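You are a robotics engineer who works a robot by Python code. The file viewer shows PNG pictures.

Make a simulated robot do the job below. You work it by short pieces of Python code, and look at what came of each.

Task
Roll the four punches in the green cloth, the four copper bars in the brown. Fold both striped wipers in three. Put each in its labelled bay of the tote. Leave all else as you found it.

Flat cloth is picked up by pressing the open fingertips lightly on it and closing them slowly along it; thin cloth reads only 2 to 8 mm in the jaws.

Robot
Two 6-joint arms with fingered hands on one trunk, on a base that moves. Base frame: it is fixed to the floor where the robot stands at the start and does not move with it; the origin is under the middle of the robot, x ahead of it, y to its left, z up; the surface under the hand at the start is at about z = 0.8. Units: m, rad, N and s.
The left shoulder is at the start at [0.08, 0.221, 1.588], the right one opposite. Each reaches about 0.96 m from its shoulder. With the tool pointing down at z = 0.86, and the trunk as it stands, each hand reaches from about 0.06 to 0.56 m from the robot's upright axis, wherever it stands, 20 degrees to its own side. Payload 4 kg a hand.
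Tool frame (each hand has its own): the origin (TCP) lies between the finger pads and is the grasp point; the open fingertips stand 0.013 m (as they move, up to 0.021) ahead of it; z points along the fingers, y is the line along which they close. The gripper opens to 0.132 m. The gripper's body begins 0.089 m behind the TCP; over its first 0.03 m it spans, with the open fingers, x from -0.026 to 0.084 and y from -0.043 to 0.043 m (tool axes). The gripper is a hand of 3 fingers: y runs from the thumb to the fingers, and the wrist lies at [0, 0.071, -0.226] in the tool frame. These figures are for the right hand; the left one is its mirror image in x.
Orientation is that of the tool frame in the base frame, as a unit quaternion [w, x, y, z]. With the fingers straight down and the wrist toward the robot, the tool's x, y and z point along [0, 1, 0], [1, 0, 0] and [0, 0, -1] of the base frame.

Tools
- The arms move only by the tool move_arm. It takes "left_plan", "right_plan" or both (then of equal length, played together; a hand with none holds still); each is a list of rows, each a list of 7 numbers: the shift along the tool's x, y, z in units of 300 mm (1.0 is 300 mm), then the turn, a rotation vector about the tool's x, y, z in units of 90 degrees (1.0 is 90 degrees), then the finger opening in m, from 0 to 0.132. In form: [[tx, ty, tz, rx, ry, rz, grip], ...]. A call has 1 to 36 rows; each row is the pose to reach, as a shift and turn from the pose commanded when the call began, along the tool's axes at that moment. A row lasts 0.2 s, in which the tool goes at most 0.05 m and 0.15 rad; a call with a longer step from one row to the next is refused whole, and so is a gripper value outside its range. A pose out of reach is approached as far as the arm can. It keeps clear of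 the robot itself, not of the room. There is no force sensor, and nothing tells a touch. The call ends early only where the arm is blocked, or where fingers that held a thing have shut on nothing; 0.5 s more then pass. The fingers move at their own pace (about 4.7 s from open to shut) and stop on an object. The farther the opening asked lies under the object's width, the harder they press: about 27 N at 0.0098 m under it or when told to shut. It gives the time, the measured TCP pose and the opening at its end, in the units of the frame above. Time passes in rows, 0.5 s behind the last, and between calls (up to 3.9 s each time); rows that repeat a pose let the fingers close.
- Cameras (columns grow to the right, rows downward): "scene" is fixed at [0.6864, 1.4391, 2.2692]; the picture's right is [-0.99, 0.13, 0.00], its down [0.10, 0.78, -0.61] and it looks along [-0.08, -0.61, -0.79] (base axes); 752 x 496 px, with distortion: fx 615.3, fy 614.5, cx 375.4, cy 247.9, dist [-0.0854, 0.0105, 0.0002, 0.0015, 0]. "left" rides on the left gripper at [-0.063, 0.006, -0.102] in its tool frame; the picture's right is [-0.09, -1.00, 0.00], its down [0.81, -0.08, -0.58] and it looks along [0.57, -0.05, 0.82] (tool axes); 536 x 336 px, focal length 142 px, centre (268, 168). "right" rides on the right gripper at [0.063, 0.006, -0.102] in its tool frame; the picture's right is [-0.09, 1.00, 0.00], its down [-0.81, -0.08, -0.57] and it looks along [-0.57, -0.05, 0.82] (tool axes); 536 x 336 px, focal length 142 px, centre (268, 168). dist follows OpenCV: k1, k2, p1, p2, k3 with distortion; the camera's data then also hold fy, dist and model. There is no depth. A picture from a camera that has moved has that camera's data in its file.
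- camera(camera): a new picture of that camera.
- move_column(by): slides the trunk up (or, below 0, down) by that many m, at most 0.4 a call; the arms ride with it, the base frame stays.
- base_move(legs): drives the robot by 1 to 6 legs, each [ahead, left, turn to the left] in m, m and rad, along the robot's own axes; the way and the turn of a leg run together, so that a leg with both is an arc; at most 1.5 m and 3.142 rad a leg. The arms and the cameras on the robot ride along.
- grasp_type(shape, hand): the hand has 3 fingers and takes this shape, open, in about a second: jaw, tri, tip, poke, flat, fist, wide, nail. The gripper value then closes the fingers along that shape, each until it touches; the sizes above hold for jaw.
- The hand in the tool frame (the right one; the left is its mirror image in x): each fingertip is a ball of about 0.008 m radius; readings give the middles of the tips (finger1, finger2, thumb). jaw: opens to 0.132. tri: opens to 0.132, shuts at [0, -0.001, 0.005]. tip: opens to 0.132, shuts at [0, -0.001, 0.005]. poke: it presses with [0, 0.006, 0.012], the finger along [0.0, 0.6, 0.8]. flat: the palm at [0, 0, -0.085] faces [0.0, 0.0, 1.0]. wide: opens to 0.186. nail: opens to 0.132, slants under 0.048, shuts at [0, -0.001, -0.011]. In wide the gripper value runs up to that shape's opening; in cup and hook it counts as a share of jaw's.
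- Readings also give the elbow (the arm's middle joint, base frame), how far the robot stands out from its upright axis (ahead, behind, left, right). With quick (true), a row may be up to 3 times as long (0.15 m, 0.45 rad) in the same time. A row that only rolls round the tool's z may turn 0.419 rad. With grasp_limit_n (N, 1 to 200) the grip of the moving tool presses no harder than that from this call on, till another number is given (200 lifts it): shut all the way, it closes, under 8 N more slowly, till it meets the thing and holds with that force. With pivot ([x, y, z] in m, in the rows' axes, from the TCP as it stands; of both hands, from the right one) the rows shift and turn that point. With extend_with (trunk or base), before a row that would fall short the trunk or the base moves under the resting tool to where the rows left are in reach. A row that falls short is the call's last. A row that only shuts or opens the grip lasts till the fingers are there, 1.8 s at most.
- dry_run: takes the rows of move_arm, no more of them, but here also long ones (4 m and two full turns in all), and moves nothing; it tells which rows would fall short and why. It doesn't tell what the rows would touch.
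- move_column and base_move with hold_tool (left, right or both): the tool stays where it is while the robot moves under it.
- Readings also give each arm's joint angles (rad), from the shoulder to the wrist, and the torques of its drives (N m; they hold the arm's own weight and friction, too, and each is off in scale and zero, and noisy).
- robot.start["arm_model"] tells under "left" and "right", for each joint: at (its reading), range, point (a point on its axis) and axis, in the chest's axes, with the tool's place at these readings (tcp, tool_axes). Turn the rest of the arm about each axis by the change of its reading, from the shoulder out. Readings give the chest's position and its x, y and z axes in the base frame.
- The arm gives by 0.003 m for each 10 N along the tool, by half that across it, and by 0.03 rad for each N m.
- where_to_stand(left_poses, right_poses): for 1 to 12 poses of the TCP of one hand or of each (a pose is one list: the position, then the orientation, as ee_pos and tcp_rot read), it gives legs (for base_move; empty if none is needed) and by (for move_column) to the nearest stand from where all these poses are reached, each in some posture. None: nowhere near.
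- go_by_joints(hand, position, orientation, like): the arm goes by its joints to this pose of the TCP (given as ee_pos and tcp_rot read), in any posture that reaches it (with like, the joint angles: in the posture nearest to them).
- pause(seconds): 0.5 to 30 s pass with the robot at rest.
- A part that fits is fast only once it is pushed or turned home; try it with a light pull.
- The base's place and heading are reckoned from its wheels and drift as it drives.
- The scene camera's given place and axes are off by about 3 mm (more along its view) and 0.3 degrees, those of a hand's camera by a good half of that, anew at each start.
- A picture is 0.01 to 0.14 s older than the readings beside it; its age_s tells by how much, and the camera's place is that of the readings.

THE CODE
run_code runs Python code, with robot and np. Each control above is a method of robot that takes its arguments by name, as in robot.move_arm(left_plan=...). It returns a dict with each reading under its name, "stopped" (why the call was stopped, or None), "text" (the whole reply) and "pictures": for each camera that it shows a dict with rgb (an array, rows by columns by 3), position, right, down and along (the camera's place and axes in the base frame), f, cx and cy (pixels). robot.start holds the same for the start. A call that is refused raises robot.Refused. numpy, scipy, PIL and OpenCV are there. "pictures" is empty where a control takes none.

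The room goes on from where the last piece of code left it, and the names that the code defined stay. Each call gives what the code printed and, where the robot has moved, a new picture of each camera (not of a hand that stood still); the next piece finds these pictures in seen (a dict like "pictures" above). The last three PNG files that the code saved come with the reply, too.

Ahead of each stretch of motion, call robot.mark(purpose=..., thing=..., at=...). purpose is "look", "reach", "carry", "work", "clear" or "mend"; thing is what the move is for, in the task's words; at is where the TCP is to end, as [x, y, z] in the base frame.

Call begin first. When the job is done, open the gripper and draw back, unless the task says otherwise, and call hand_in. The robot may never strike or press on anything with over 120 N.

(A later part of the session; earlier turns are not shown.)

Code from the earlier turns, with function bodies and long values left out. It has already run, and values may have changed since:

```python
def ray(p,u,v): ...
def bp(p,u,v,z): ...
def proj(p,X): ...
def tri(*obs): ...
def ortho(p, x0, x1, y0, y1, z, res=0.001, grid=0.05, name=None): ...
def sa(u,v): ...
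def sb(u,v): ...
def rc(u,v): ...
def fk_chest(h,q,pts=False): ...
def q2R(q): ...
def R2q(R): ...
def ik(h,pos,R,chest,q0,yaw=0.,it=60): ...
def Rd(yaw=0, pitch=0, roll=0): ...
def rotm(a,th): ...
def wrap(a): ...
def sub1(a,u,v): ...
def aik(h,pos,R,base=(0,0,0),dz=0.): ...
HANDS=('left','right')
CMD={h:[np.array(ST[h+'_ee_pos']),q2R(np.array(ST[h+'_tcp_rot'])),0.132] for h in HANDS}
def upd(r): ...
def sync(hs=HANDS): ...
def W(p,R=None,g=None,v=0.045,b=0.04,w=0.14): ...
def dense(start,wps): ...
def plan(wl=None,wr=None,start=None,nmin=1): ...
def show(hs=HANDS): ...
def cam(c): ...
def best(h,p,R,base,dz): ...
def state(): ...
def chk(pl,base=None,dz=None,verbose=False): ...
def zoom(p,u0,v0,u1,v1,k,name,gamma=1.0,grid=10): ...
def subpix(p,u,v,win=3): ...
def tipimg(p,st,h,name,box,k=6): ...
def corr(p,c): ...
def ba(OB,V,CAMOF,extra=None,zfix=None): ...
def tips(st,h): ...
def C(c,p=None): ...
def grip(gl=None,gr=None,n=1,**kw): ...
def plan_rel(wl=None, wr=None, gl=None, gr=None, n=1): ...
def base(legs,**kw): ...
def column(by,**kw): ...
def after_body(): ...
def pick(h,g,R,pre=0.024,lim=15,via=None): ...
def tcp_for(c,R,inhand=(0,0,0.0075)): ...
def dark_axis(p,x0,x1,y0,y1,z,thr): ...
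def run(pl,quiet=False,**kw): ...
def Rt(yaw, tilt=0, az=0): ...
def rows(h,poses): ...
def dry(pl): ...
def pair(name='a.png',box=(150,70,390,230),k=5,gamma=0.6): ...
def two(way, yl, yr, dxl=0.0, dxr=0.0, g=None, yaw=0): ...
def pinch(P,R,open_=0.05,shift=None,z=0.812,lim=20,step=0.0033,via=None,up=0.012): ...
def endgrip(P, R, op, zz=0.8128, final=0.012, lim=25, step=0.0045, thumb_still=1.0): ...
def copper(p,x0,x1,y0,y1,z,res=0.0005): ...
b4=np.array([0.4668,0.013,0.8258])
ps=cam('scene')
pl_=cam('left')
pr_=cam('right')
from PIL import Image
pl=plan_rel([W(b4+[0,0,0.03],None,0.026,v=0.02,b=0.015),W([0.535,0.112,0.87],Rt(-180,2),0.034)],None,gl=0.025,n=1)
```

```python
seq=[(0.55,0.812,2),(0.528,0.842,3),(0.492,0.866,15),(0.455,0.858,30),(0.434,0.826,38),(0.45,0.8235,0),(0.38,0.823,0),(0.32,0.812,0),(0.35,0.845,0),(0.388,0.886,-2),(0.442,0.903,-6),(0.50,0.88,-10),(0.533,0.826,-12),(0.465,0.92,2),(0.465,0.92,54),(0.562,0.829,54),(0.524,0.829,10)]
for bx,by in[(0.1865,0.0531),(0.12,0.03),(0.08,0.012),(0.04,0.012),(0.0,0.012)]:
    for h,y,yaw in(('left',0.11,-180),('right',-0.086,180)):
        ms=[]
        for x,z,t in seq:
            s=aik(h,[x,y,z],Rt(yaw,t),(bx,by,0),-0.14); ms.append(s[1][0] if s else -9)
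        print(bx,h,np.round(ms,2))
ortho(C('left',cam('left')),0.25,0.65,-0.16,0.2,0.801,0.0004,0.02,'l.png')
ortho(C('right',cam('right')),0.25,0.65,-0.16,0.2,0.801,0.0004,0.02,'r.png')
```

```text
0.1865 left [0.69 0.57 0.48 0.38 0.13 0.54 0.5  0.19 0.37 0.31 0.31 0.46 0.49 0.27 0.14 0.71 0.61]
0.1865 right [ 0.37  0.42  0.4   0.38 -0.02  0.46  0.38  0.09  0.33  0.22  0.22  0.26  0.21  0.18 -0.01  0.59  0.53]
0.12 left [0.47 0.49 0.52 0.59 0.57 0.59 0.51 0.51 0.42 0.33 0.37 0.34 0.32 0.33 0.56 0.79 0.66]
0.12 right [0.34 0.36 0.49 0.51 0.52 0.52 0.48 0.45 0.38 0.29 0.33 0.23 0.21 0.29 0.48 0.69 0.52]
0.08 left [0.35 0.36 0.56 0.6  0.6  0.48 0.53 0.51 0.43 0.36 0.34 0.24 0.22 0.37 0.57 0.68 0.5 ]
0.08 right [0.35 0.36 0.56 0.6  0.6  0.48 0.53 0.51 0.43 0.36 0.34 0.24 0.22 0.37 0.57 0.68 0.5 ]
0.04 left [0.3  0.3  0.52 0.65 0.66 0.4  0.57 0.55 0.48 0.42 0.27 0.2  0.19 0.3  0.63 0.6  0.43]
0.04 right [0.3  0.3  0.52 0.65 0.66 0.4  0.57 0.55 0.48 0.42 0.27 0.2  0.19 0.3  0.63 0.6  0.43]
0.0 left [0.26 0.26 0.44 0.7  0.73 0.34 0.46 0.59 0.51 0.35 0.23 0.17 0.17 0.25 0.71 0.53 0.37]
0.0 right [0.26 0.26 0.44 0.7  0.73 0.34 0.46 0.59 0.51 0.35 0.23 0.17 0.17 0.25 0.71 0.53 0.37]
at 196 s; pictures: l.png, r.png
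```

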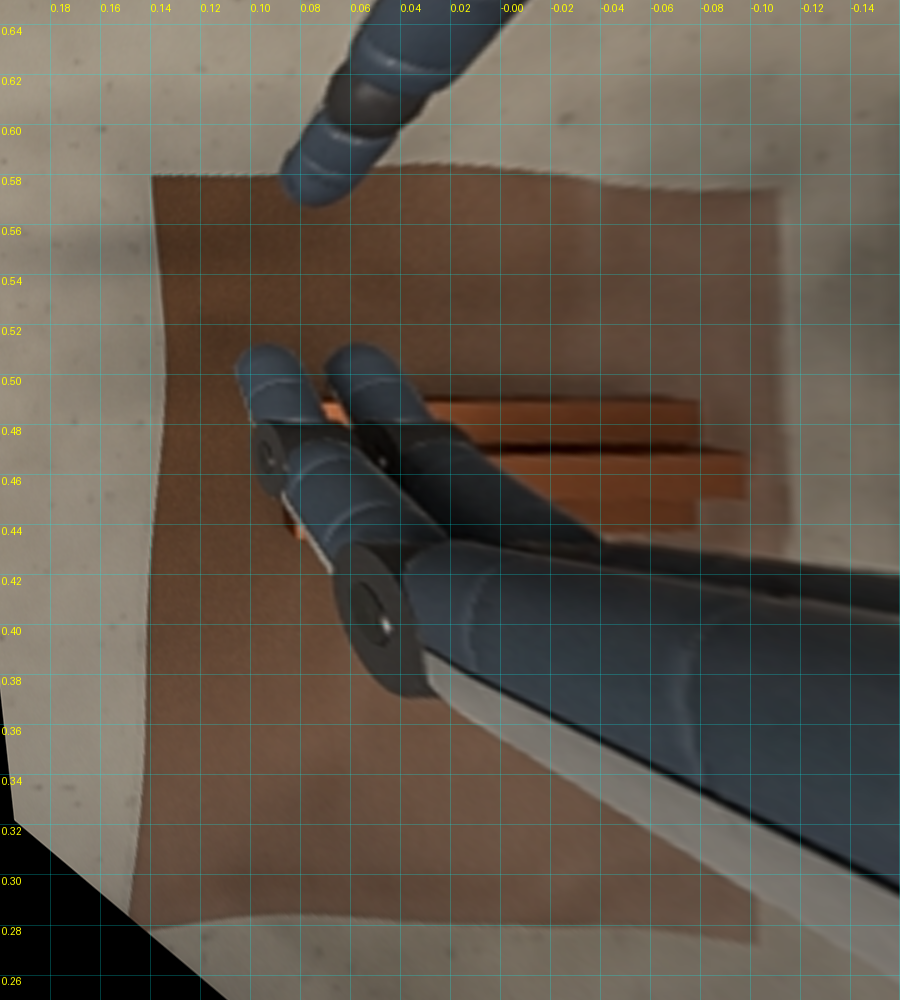

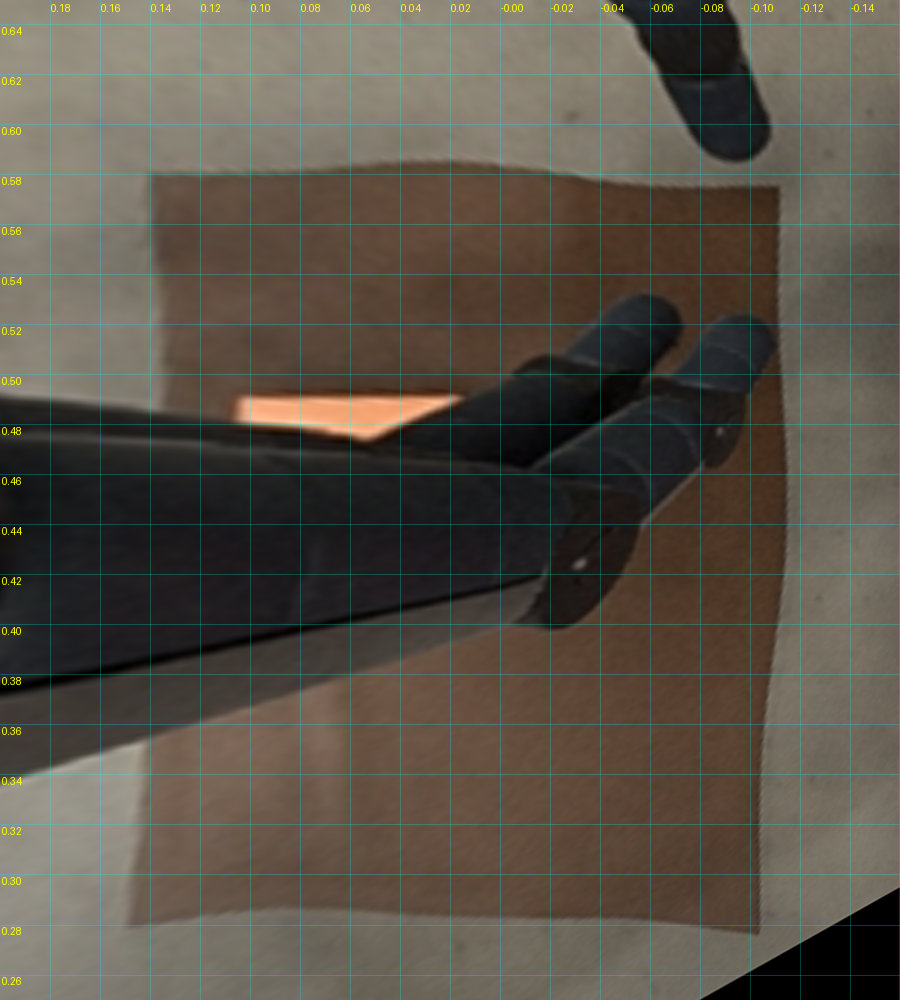

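```python
robot.mark(purpose='reach',thing='brown cloth',at=[0.55,0.11,0.812])
r=base([[0.08-0.1865,0.012-0.0531,0.0]],hold_tool='both')
print(r['text'][:600])
ortho(C('left',cam('left')),0.25,0.65,-0.16,0.2,0.801,0.0004,0.02,'l.png')
ortho(C('right',cam('right')),0.25,0.65,-0.16,0.2,0.801,0.0004,0.02,'r.png')
print(CMD)
```

```text
stopped None
left pos [0.5344, 0.111, 0.8702] err mm [0. 0. 0.] rot err [0. 0. 0.] grip 0.0324 q [-0.391, -0.157, 0.0, 1.904, -0.302, -1.072, -2.698] tips [[-0.0123, 0.025, 0.0047], [0.0113, 0.0248, 0.0052], [-0.0003, -0.0259, 0.0038]] tq [0.08, 6.14, -0.69, 7.31, -0.38, 0.47, 0.16]
right pos [0.5405, -0.1255, 0.8847] err mm [0. 0. 0.] rot err [0. 0. 0.] grip 0.0318 q [-0.311, -0.159, 0.0, 1.948, -0.365, -1.147, -2.578] tips [[0.0122, 0.0249, 0.0056], [-0.0118, 0.0252, 0.0061], [-0.0001, -0.0261, 0.0032]] tq [1.24, 6.76, -2.99, 6.59, -0.81, 0.3, -0.14]
t 198.6 base [0.0753, 0.0145, -0.0] chest [0.0785, 0.0109, 1.4475] stopped None
time_s: 198.6
left_ee_pos: [0.5344, 0.111, 0.8702]
left_tcp_rot: [-0.015, 0.708, -0.706, 0.011]
left_grip_width: 0.0324
left_shape: jaw
left_fingertips: [[-0.0123, 0.025, 0.0047], [0.0113, 0.0248, 0.0052], [-0.0003, -0.0259, 0.0038]]
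left_joint angles: [-0.391, -0.157, 0.0, 1.904, -0.302, -1.072, -2.698]
left_joint torques: [0.08, 6.14, -0.69, 7.31, -0.38, 0.47, 0.16]
left_elbow: [0.137, 0.24, 1.071]
right_ee_pos: [0.5405, -0.1255, 0.8847]
right_tcp_rot: [0.015, -0.63, 0.776, -0.01]
right_grip_width: 0.0318
right_shape: jaw
right_fingertips: [[0.0122, 0.0249, 0.0056], [-0.0118, 0.0252, 0.0061]
{'left': [array([0.5344, 0.111 , 0.8702]), array([[ 0.0029, -0.9993,  0.0368],
       [-1.    , -0.0027,  0.0057],
       [-0.0056, -0.0368, -0.9993]]), 0.034], 'right': [array([ 0.5405, -0.1255,  0.8847]), array([[-0.2053, -0.978 ,  0.0359],
       [-0.9786,  0.2055,  0.0034],
       [-0.0107, -0.0344, -0.9993]]), 0.034]}
at 199 s; pictures: scene, l.png, r.png
```

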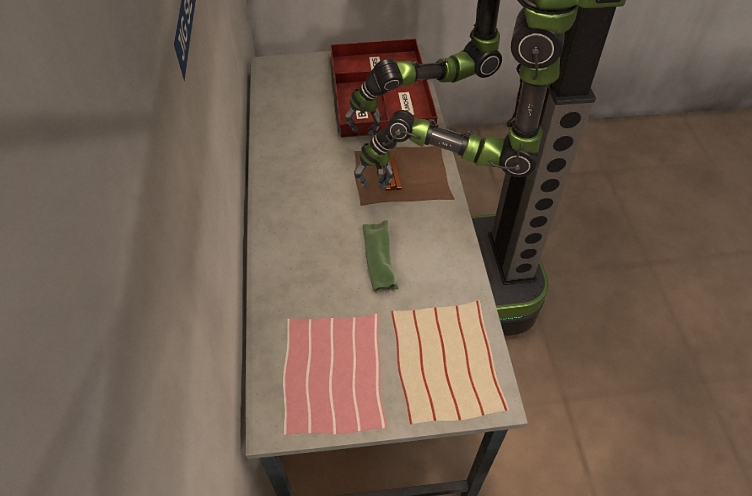

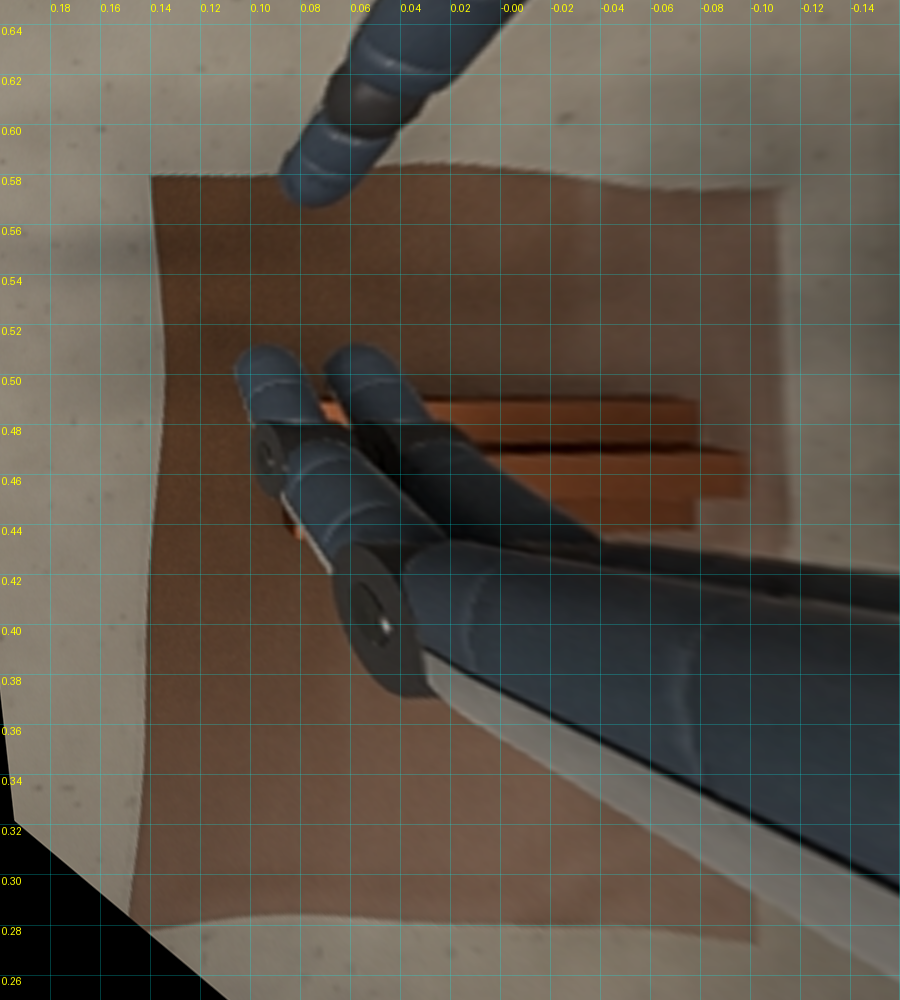

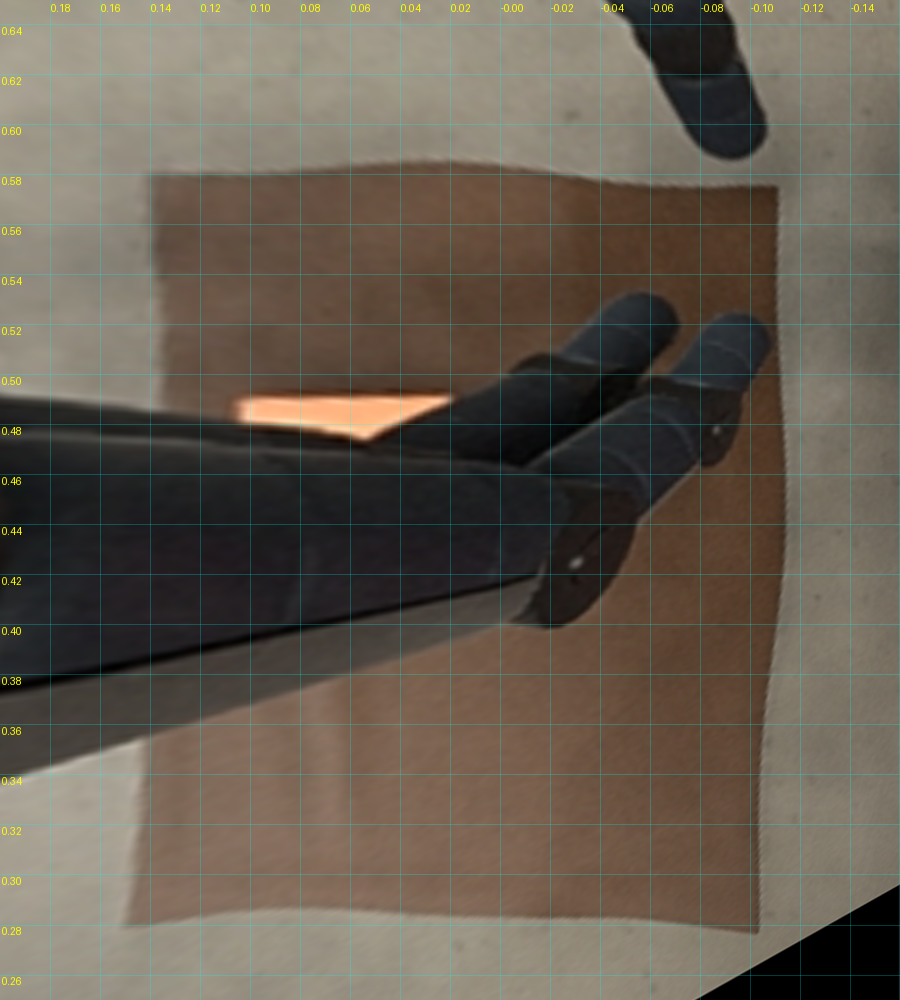

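```python
YL,YR=0.107,-0.081
PA={'left':(0.580-0.0315,YL),'right':(0.5745-0.0315,YR)}
RA={'left':Rt(-180,2),'right':Rt(180,2)}
robot.mark(purpose='reach',thing='far edge of brown cloth',at=[0.5485,YL,0.812])
pl=plan([W([*PA['left'],0.826],RA['left'],0.034,v=0.03)],[W([*PA['right'],0.826],RA['right'],0.034,v=0.03)])
chk(pl)
if dry(pl): run(pl)
pair('a.png')
for h in HANDS:
    p=C(h,cam(h)); ortho(p,0.46,0.62,PA[h][1]-0.08,PA[h][1]+0.08,0.801,0.0002,0.01,h[0]+'.png')
```

```text
left N 4 min margin 0.32 at 0 max joint step 0.06 end q [-0.39 -0.11  0.    1.73 -0.32 -0.95 -2.65]
right N 4 min margin 0.34 at 3 max joint step 0.07 end q [-0.38 -0.13  0.    1.75 -0.31 -0.95 -2.66]
dry 4 ['every row is in reach']
rows 4
left pos [0.5485, 0.1064, 0.8263] err mm [ 0.  -0.6  0.3] rot err [-0.1  0.1  0.2] grip 0.0324 q [-0.382, -0.12, 0.0, 1.742, -0.312, -0.949, -2.662] tips [[-0.0123, 0.025, 0.0047], [0.0113, 0.0248, 0.0052], [-0.0003, -0.0259, 0.0038]] tq [-0.09, 6.47, -0.68, 6.8, -0.43, 0.35, 0.1]
right pos [0.5426, -0.0812, 0.826] err mm [-0.4 -0.2  0. ] rot err [-0.1 -0.  -0. ] grip 0.0318 q [-0.398, -0.133, 0.0, 1.752, -0.328, -0.953, -2.644] tips [[0.0122, 0.0249, 0.0056], [-0.0118, 0.0252, 0.0061], [-0.0001, -0.0261, 0.0032]] tq [1.34, 6.52, -2.91, 7.23, -0.72, 0.35, -0.13]
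t 200.5 base [0.0755, 0.0145, -0.0] chest [0.0791, 0.011, 1.4475] stopped None
at 200 s; pictures: scene, right, left, a.png, l.png, r.png
```

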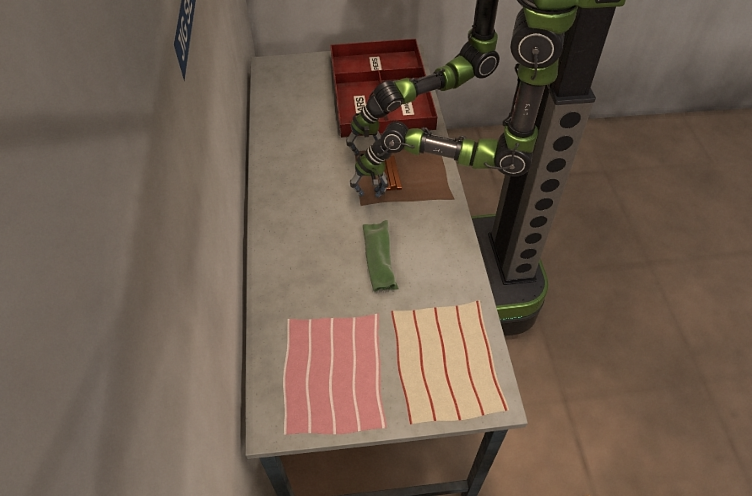

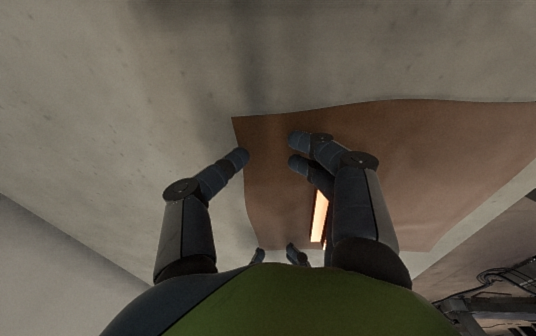

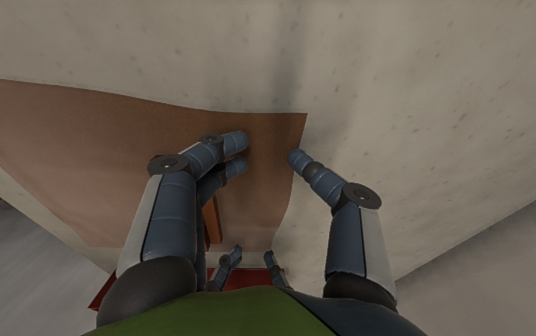

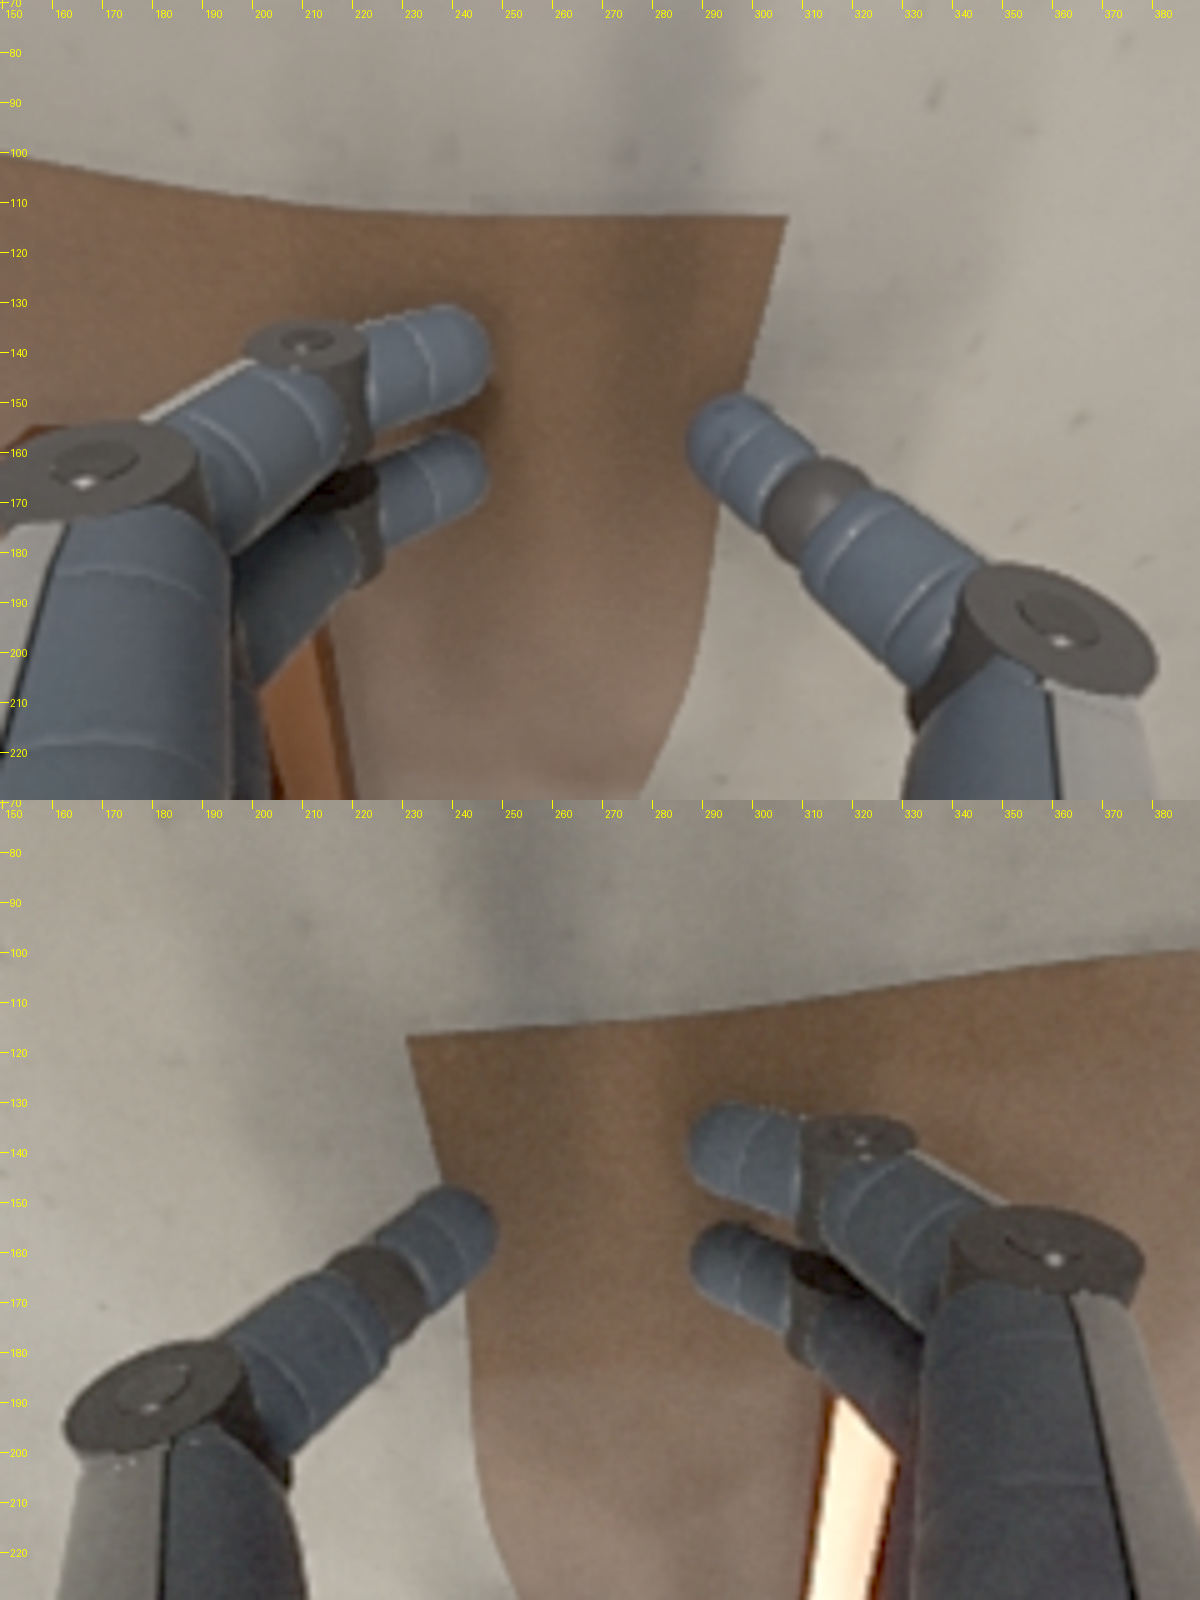

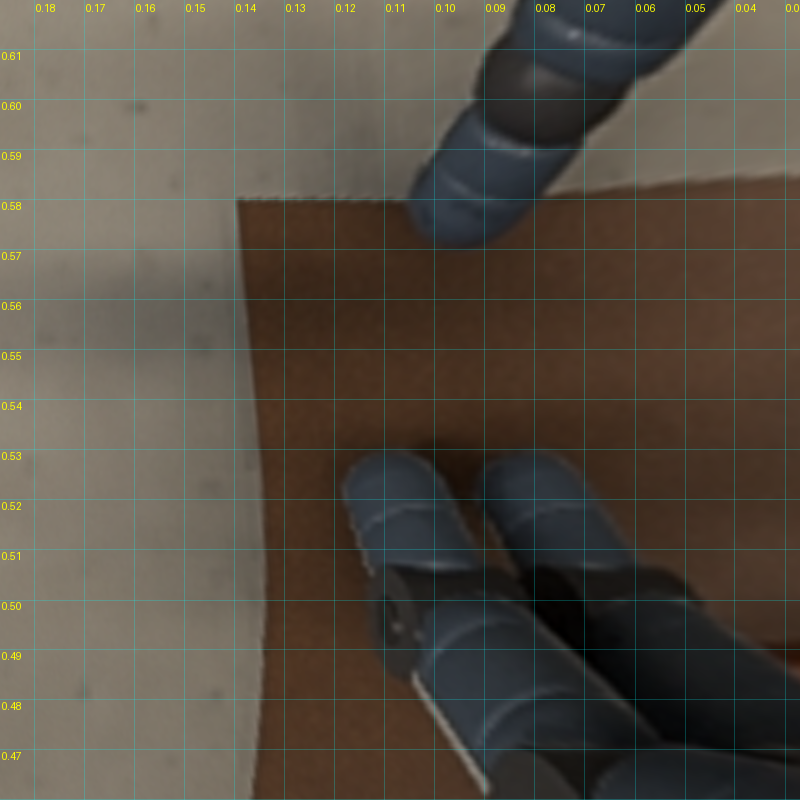

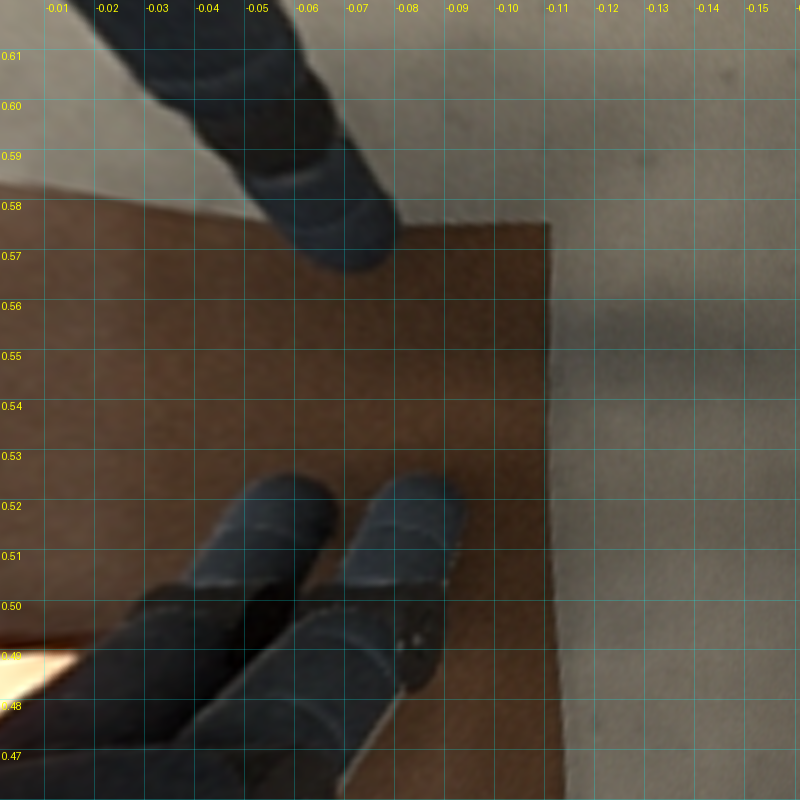

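```python
YL,YR=0.110,-0.084
PA={'left':(0.580-0.031,YL),'right':(0.575-0.031,YR)}
robot.mark(purpose='reach',thing='far edge of brown cloth',at=[0.537,YL,0.812])
r=pinch(PA,RA,open_=0.034,shift={'left':(-0.012,0),'right':(-0.012,0)},z=0.8122,up=0.008)
pair('a.png')
```

```text
rows 14
left pos [0.5374, 0.1087, 0.8158] err mm [ 0.4 -1.3  3.6] rot err [-0.2 -0.1  0.2] grip 0.0 q [-0.387, -0.147, 0.0, 1.733, -0.325, -0.916, -2.641] tips [[-0.0124, 0.0043, 0.0062], [0.0127, 0.0036, 0.0071], [-0.0001, -0.0054, 0.0048]] tq [-0.03, 3.15, -0.82, 3.56, 0.0, -0.07, 0.12]
right pos [0.5326, -0.0839, 0.8154] err mm [0.6 0.1 3.2] rot err [-0.  -0.3  0. ] grip 0.0 q [-0.401, -0.157, 0.0, 1.742, -0.339, -0.918, -2.625] tips [[0.0114, 0.0028, 0.0065], [-0.0121, 0.0037, 0.0058], [0.0002, -0.0055, 0.0048]] tq [1.73, 4.37, -2.95, 4.83, -0.58, 0.07, -0.19]
t 203.8 base [0.0755, 0.0145, 0.002] chest [0.0775, 0.0111, 1.4476] stopped None
at 204 s; pictures: scene, right, left, a.png
```

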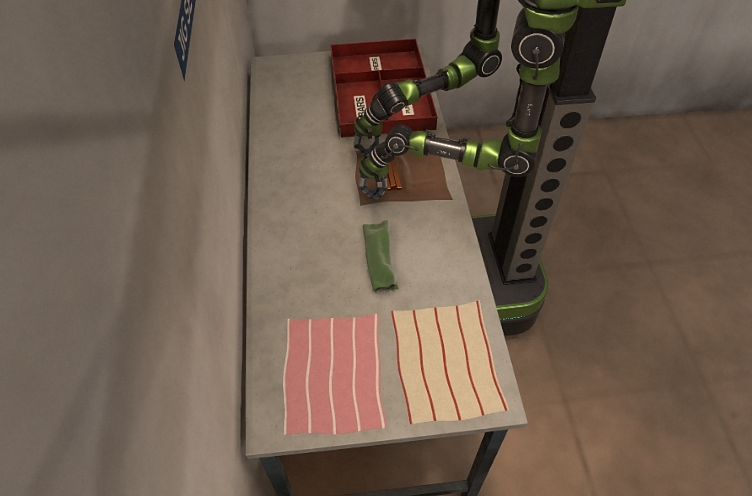

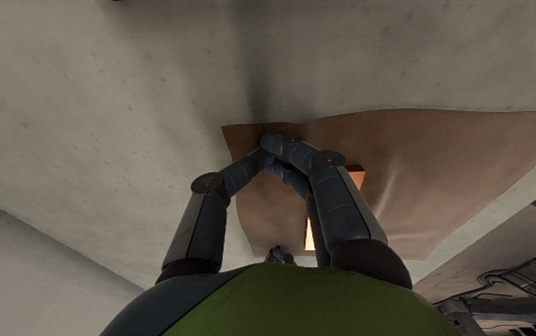

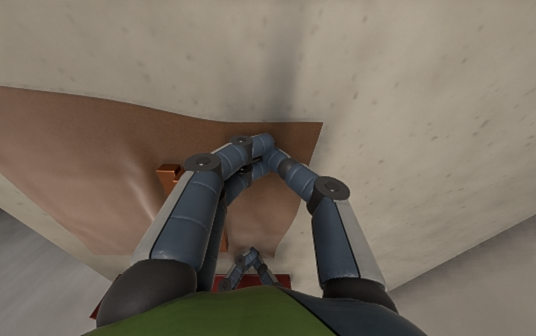

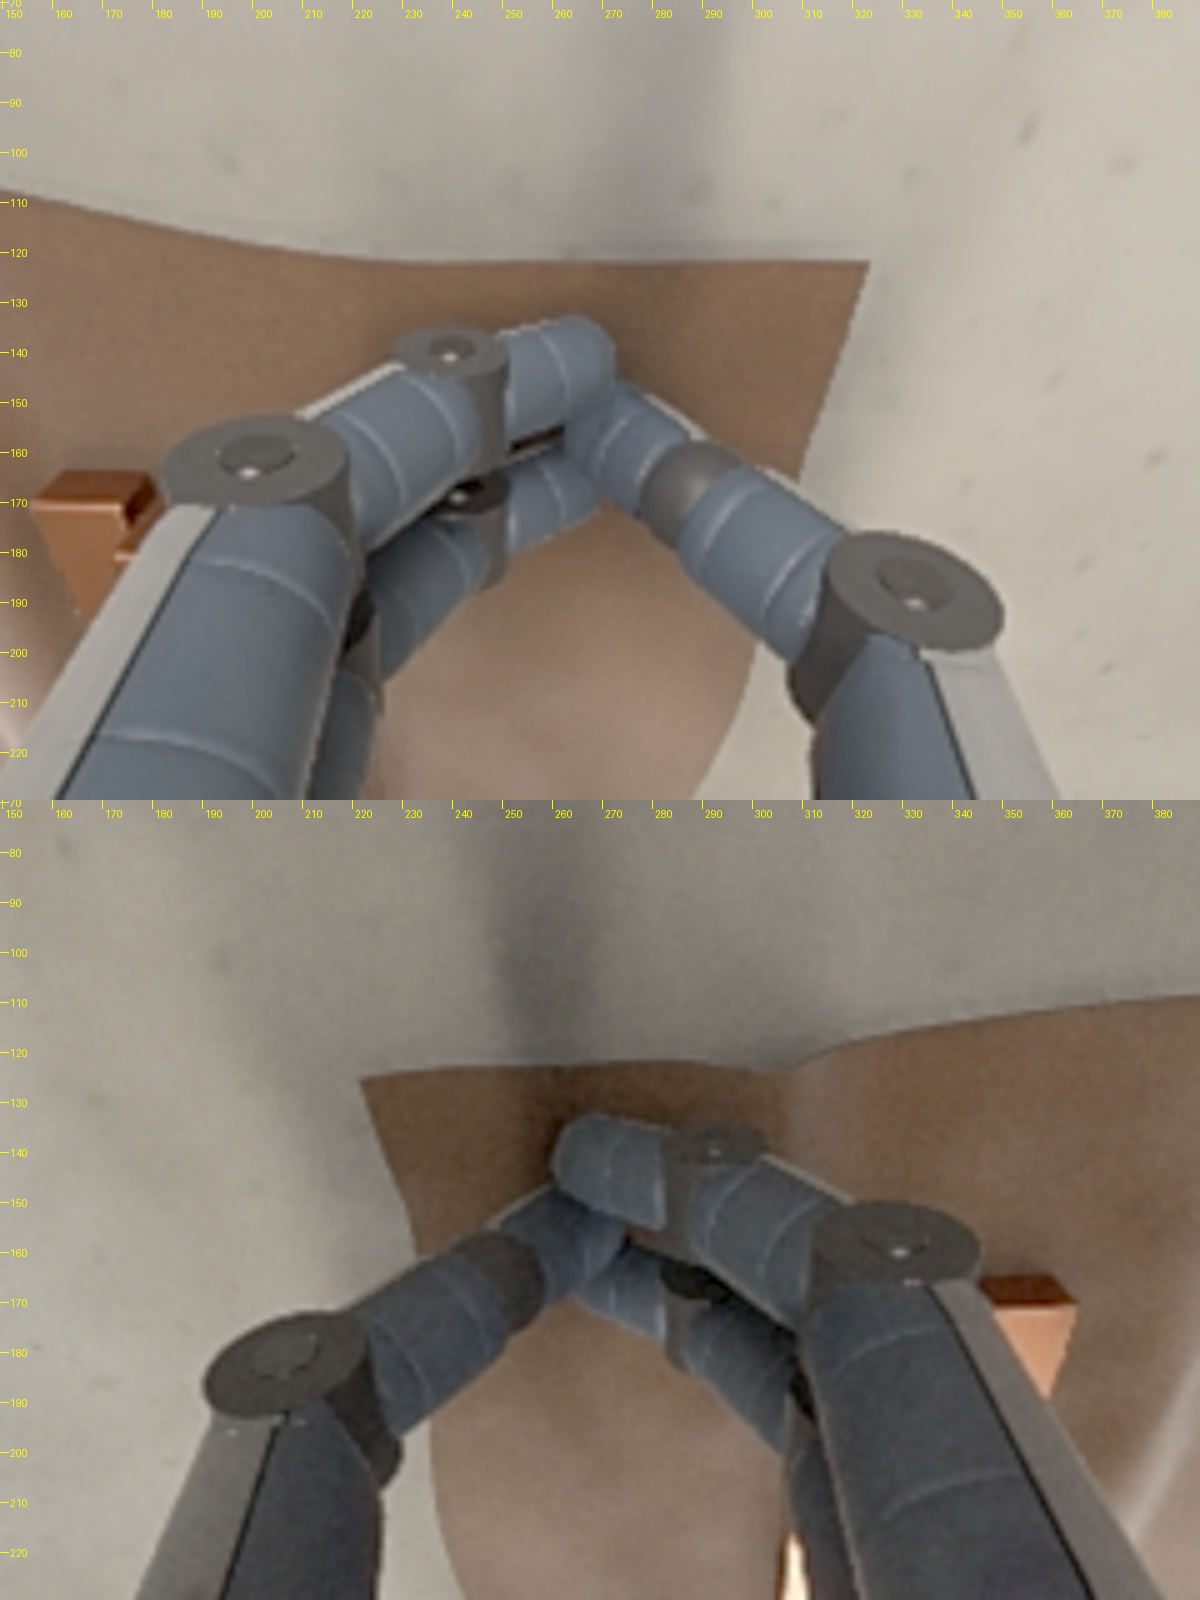

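```python
ortho(C('left',cam('left')),0.25,0.65,-0.16,0.2,0.801,0.0004,0.02,'l.png')
ortho(C('right',cam('right')),0.25,0.65,-0.16,0.2,0.801,0.0004,0.02,'r.png')
zoom(cam('scene'),335,125,475,225,9,'s.png',0.7)
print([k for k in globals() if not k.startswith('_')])
```

```text
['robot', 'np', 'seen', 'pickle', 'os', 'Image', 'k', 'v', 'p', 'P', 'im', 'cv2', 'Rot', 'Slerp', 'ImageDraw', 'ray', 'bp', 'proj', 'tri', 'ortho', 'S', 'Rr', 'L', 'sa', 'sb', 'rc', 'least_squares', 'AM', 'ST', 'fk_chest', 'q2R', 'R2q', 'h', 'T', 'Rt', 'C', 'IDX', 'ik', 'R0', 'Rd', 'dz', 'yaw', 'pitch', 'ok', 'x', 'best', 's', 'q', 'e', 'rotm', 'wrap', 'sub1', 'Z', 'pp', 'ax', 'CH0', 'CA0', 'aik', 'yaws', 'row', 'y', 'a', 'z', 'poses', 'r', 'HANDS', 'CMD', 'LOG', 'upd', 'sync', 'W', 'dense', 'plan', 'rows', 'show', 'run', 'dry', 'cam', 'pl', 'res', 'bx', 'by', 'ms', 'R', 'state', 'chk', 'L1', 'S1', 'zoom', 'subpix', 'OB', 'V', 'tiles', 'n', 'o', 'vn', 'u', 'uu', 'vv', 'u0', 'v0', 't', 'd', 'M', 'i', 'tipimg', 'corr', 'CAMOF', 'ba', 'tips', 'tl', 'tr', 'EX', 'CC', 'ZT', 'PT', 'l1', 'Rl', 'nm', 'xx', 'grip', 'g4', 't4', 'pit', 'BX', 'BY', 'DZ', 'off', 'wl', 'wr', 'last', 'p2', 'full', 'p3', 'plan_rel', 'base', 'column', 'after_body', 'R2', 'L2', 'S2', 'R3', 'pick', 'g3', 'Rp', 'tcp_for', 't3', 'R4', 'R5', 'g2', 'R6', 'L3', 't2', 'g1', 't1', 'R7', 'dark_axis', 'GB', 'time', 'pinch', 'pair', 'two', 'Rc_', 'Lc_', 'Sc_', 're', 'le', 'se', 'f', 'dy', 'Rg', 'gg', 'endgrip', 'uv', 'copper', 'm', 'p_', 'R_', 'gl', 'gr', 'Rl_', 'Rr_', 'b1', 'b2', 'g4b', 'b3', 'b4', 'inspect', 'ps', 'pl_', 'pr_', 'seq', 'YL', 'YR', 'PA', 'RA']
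at 204 s; pictures: l.png, r.png, s.png
```

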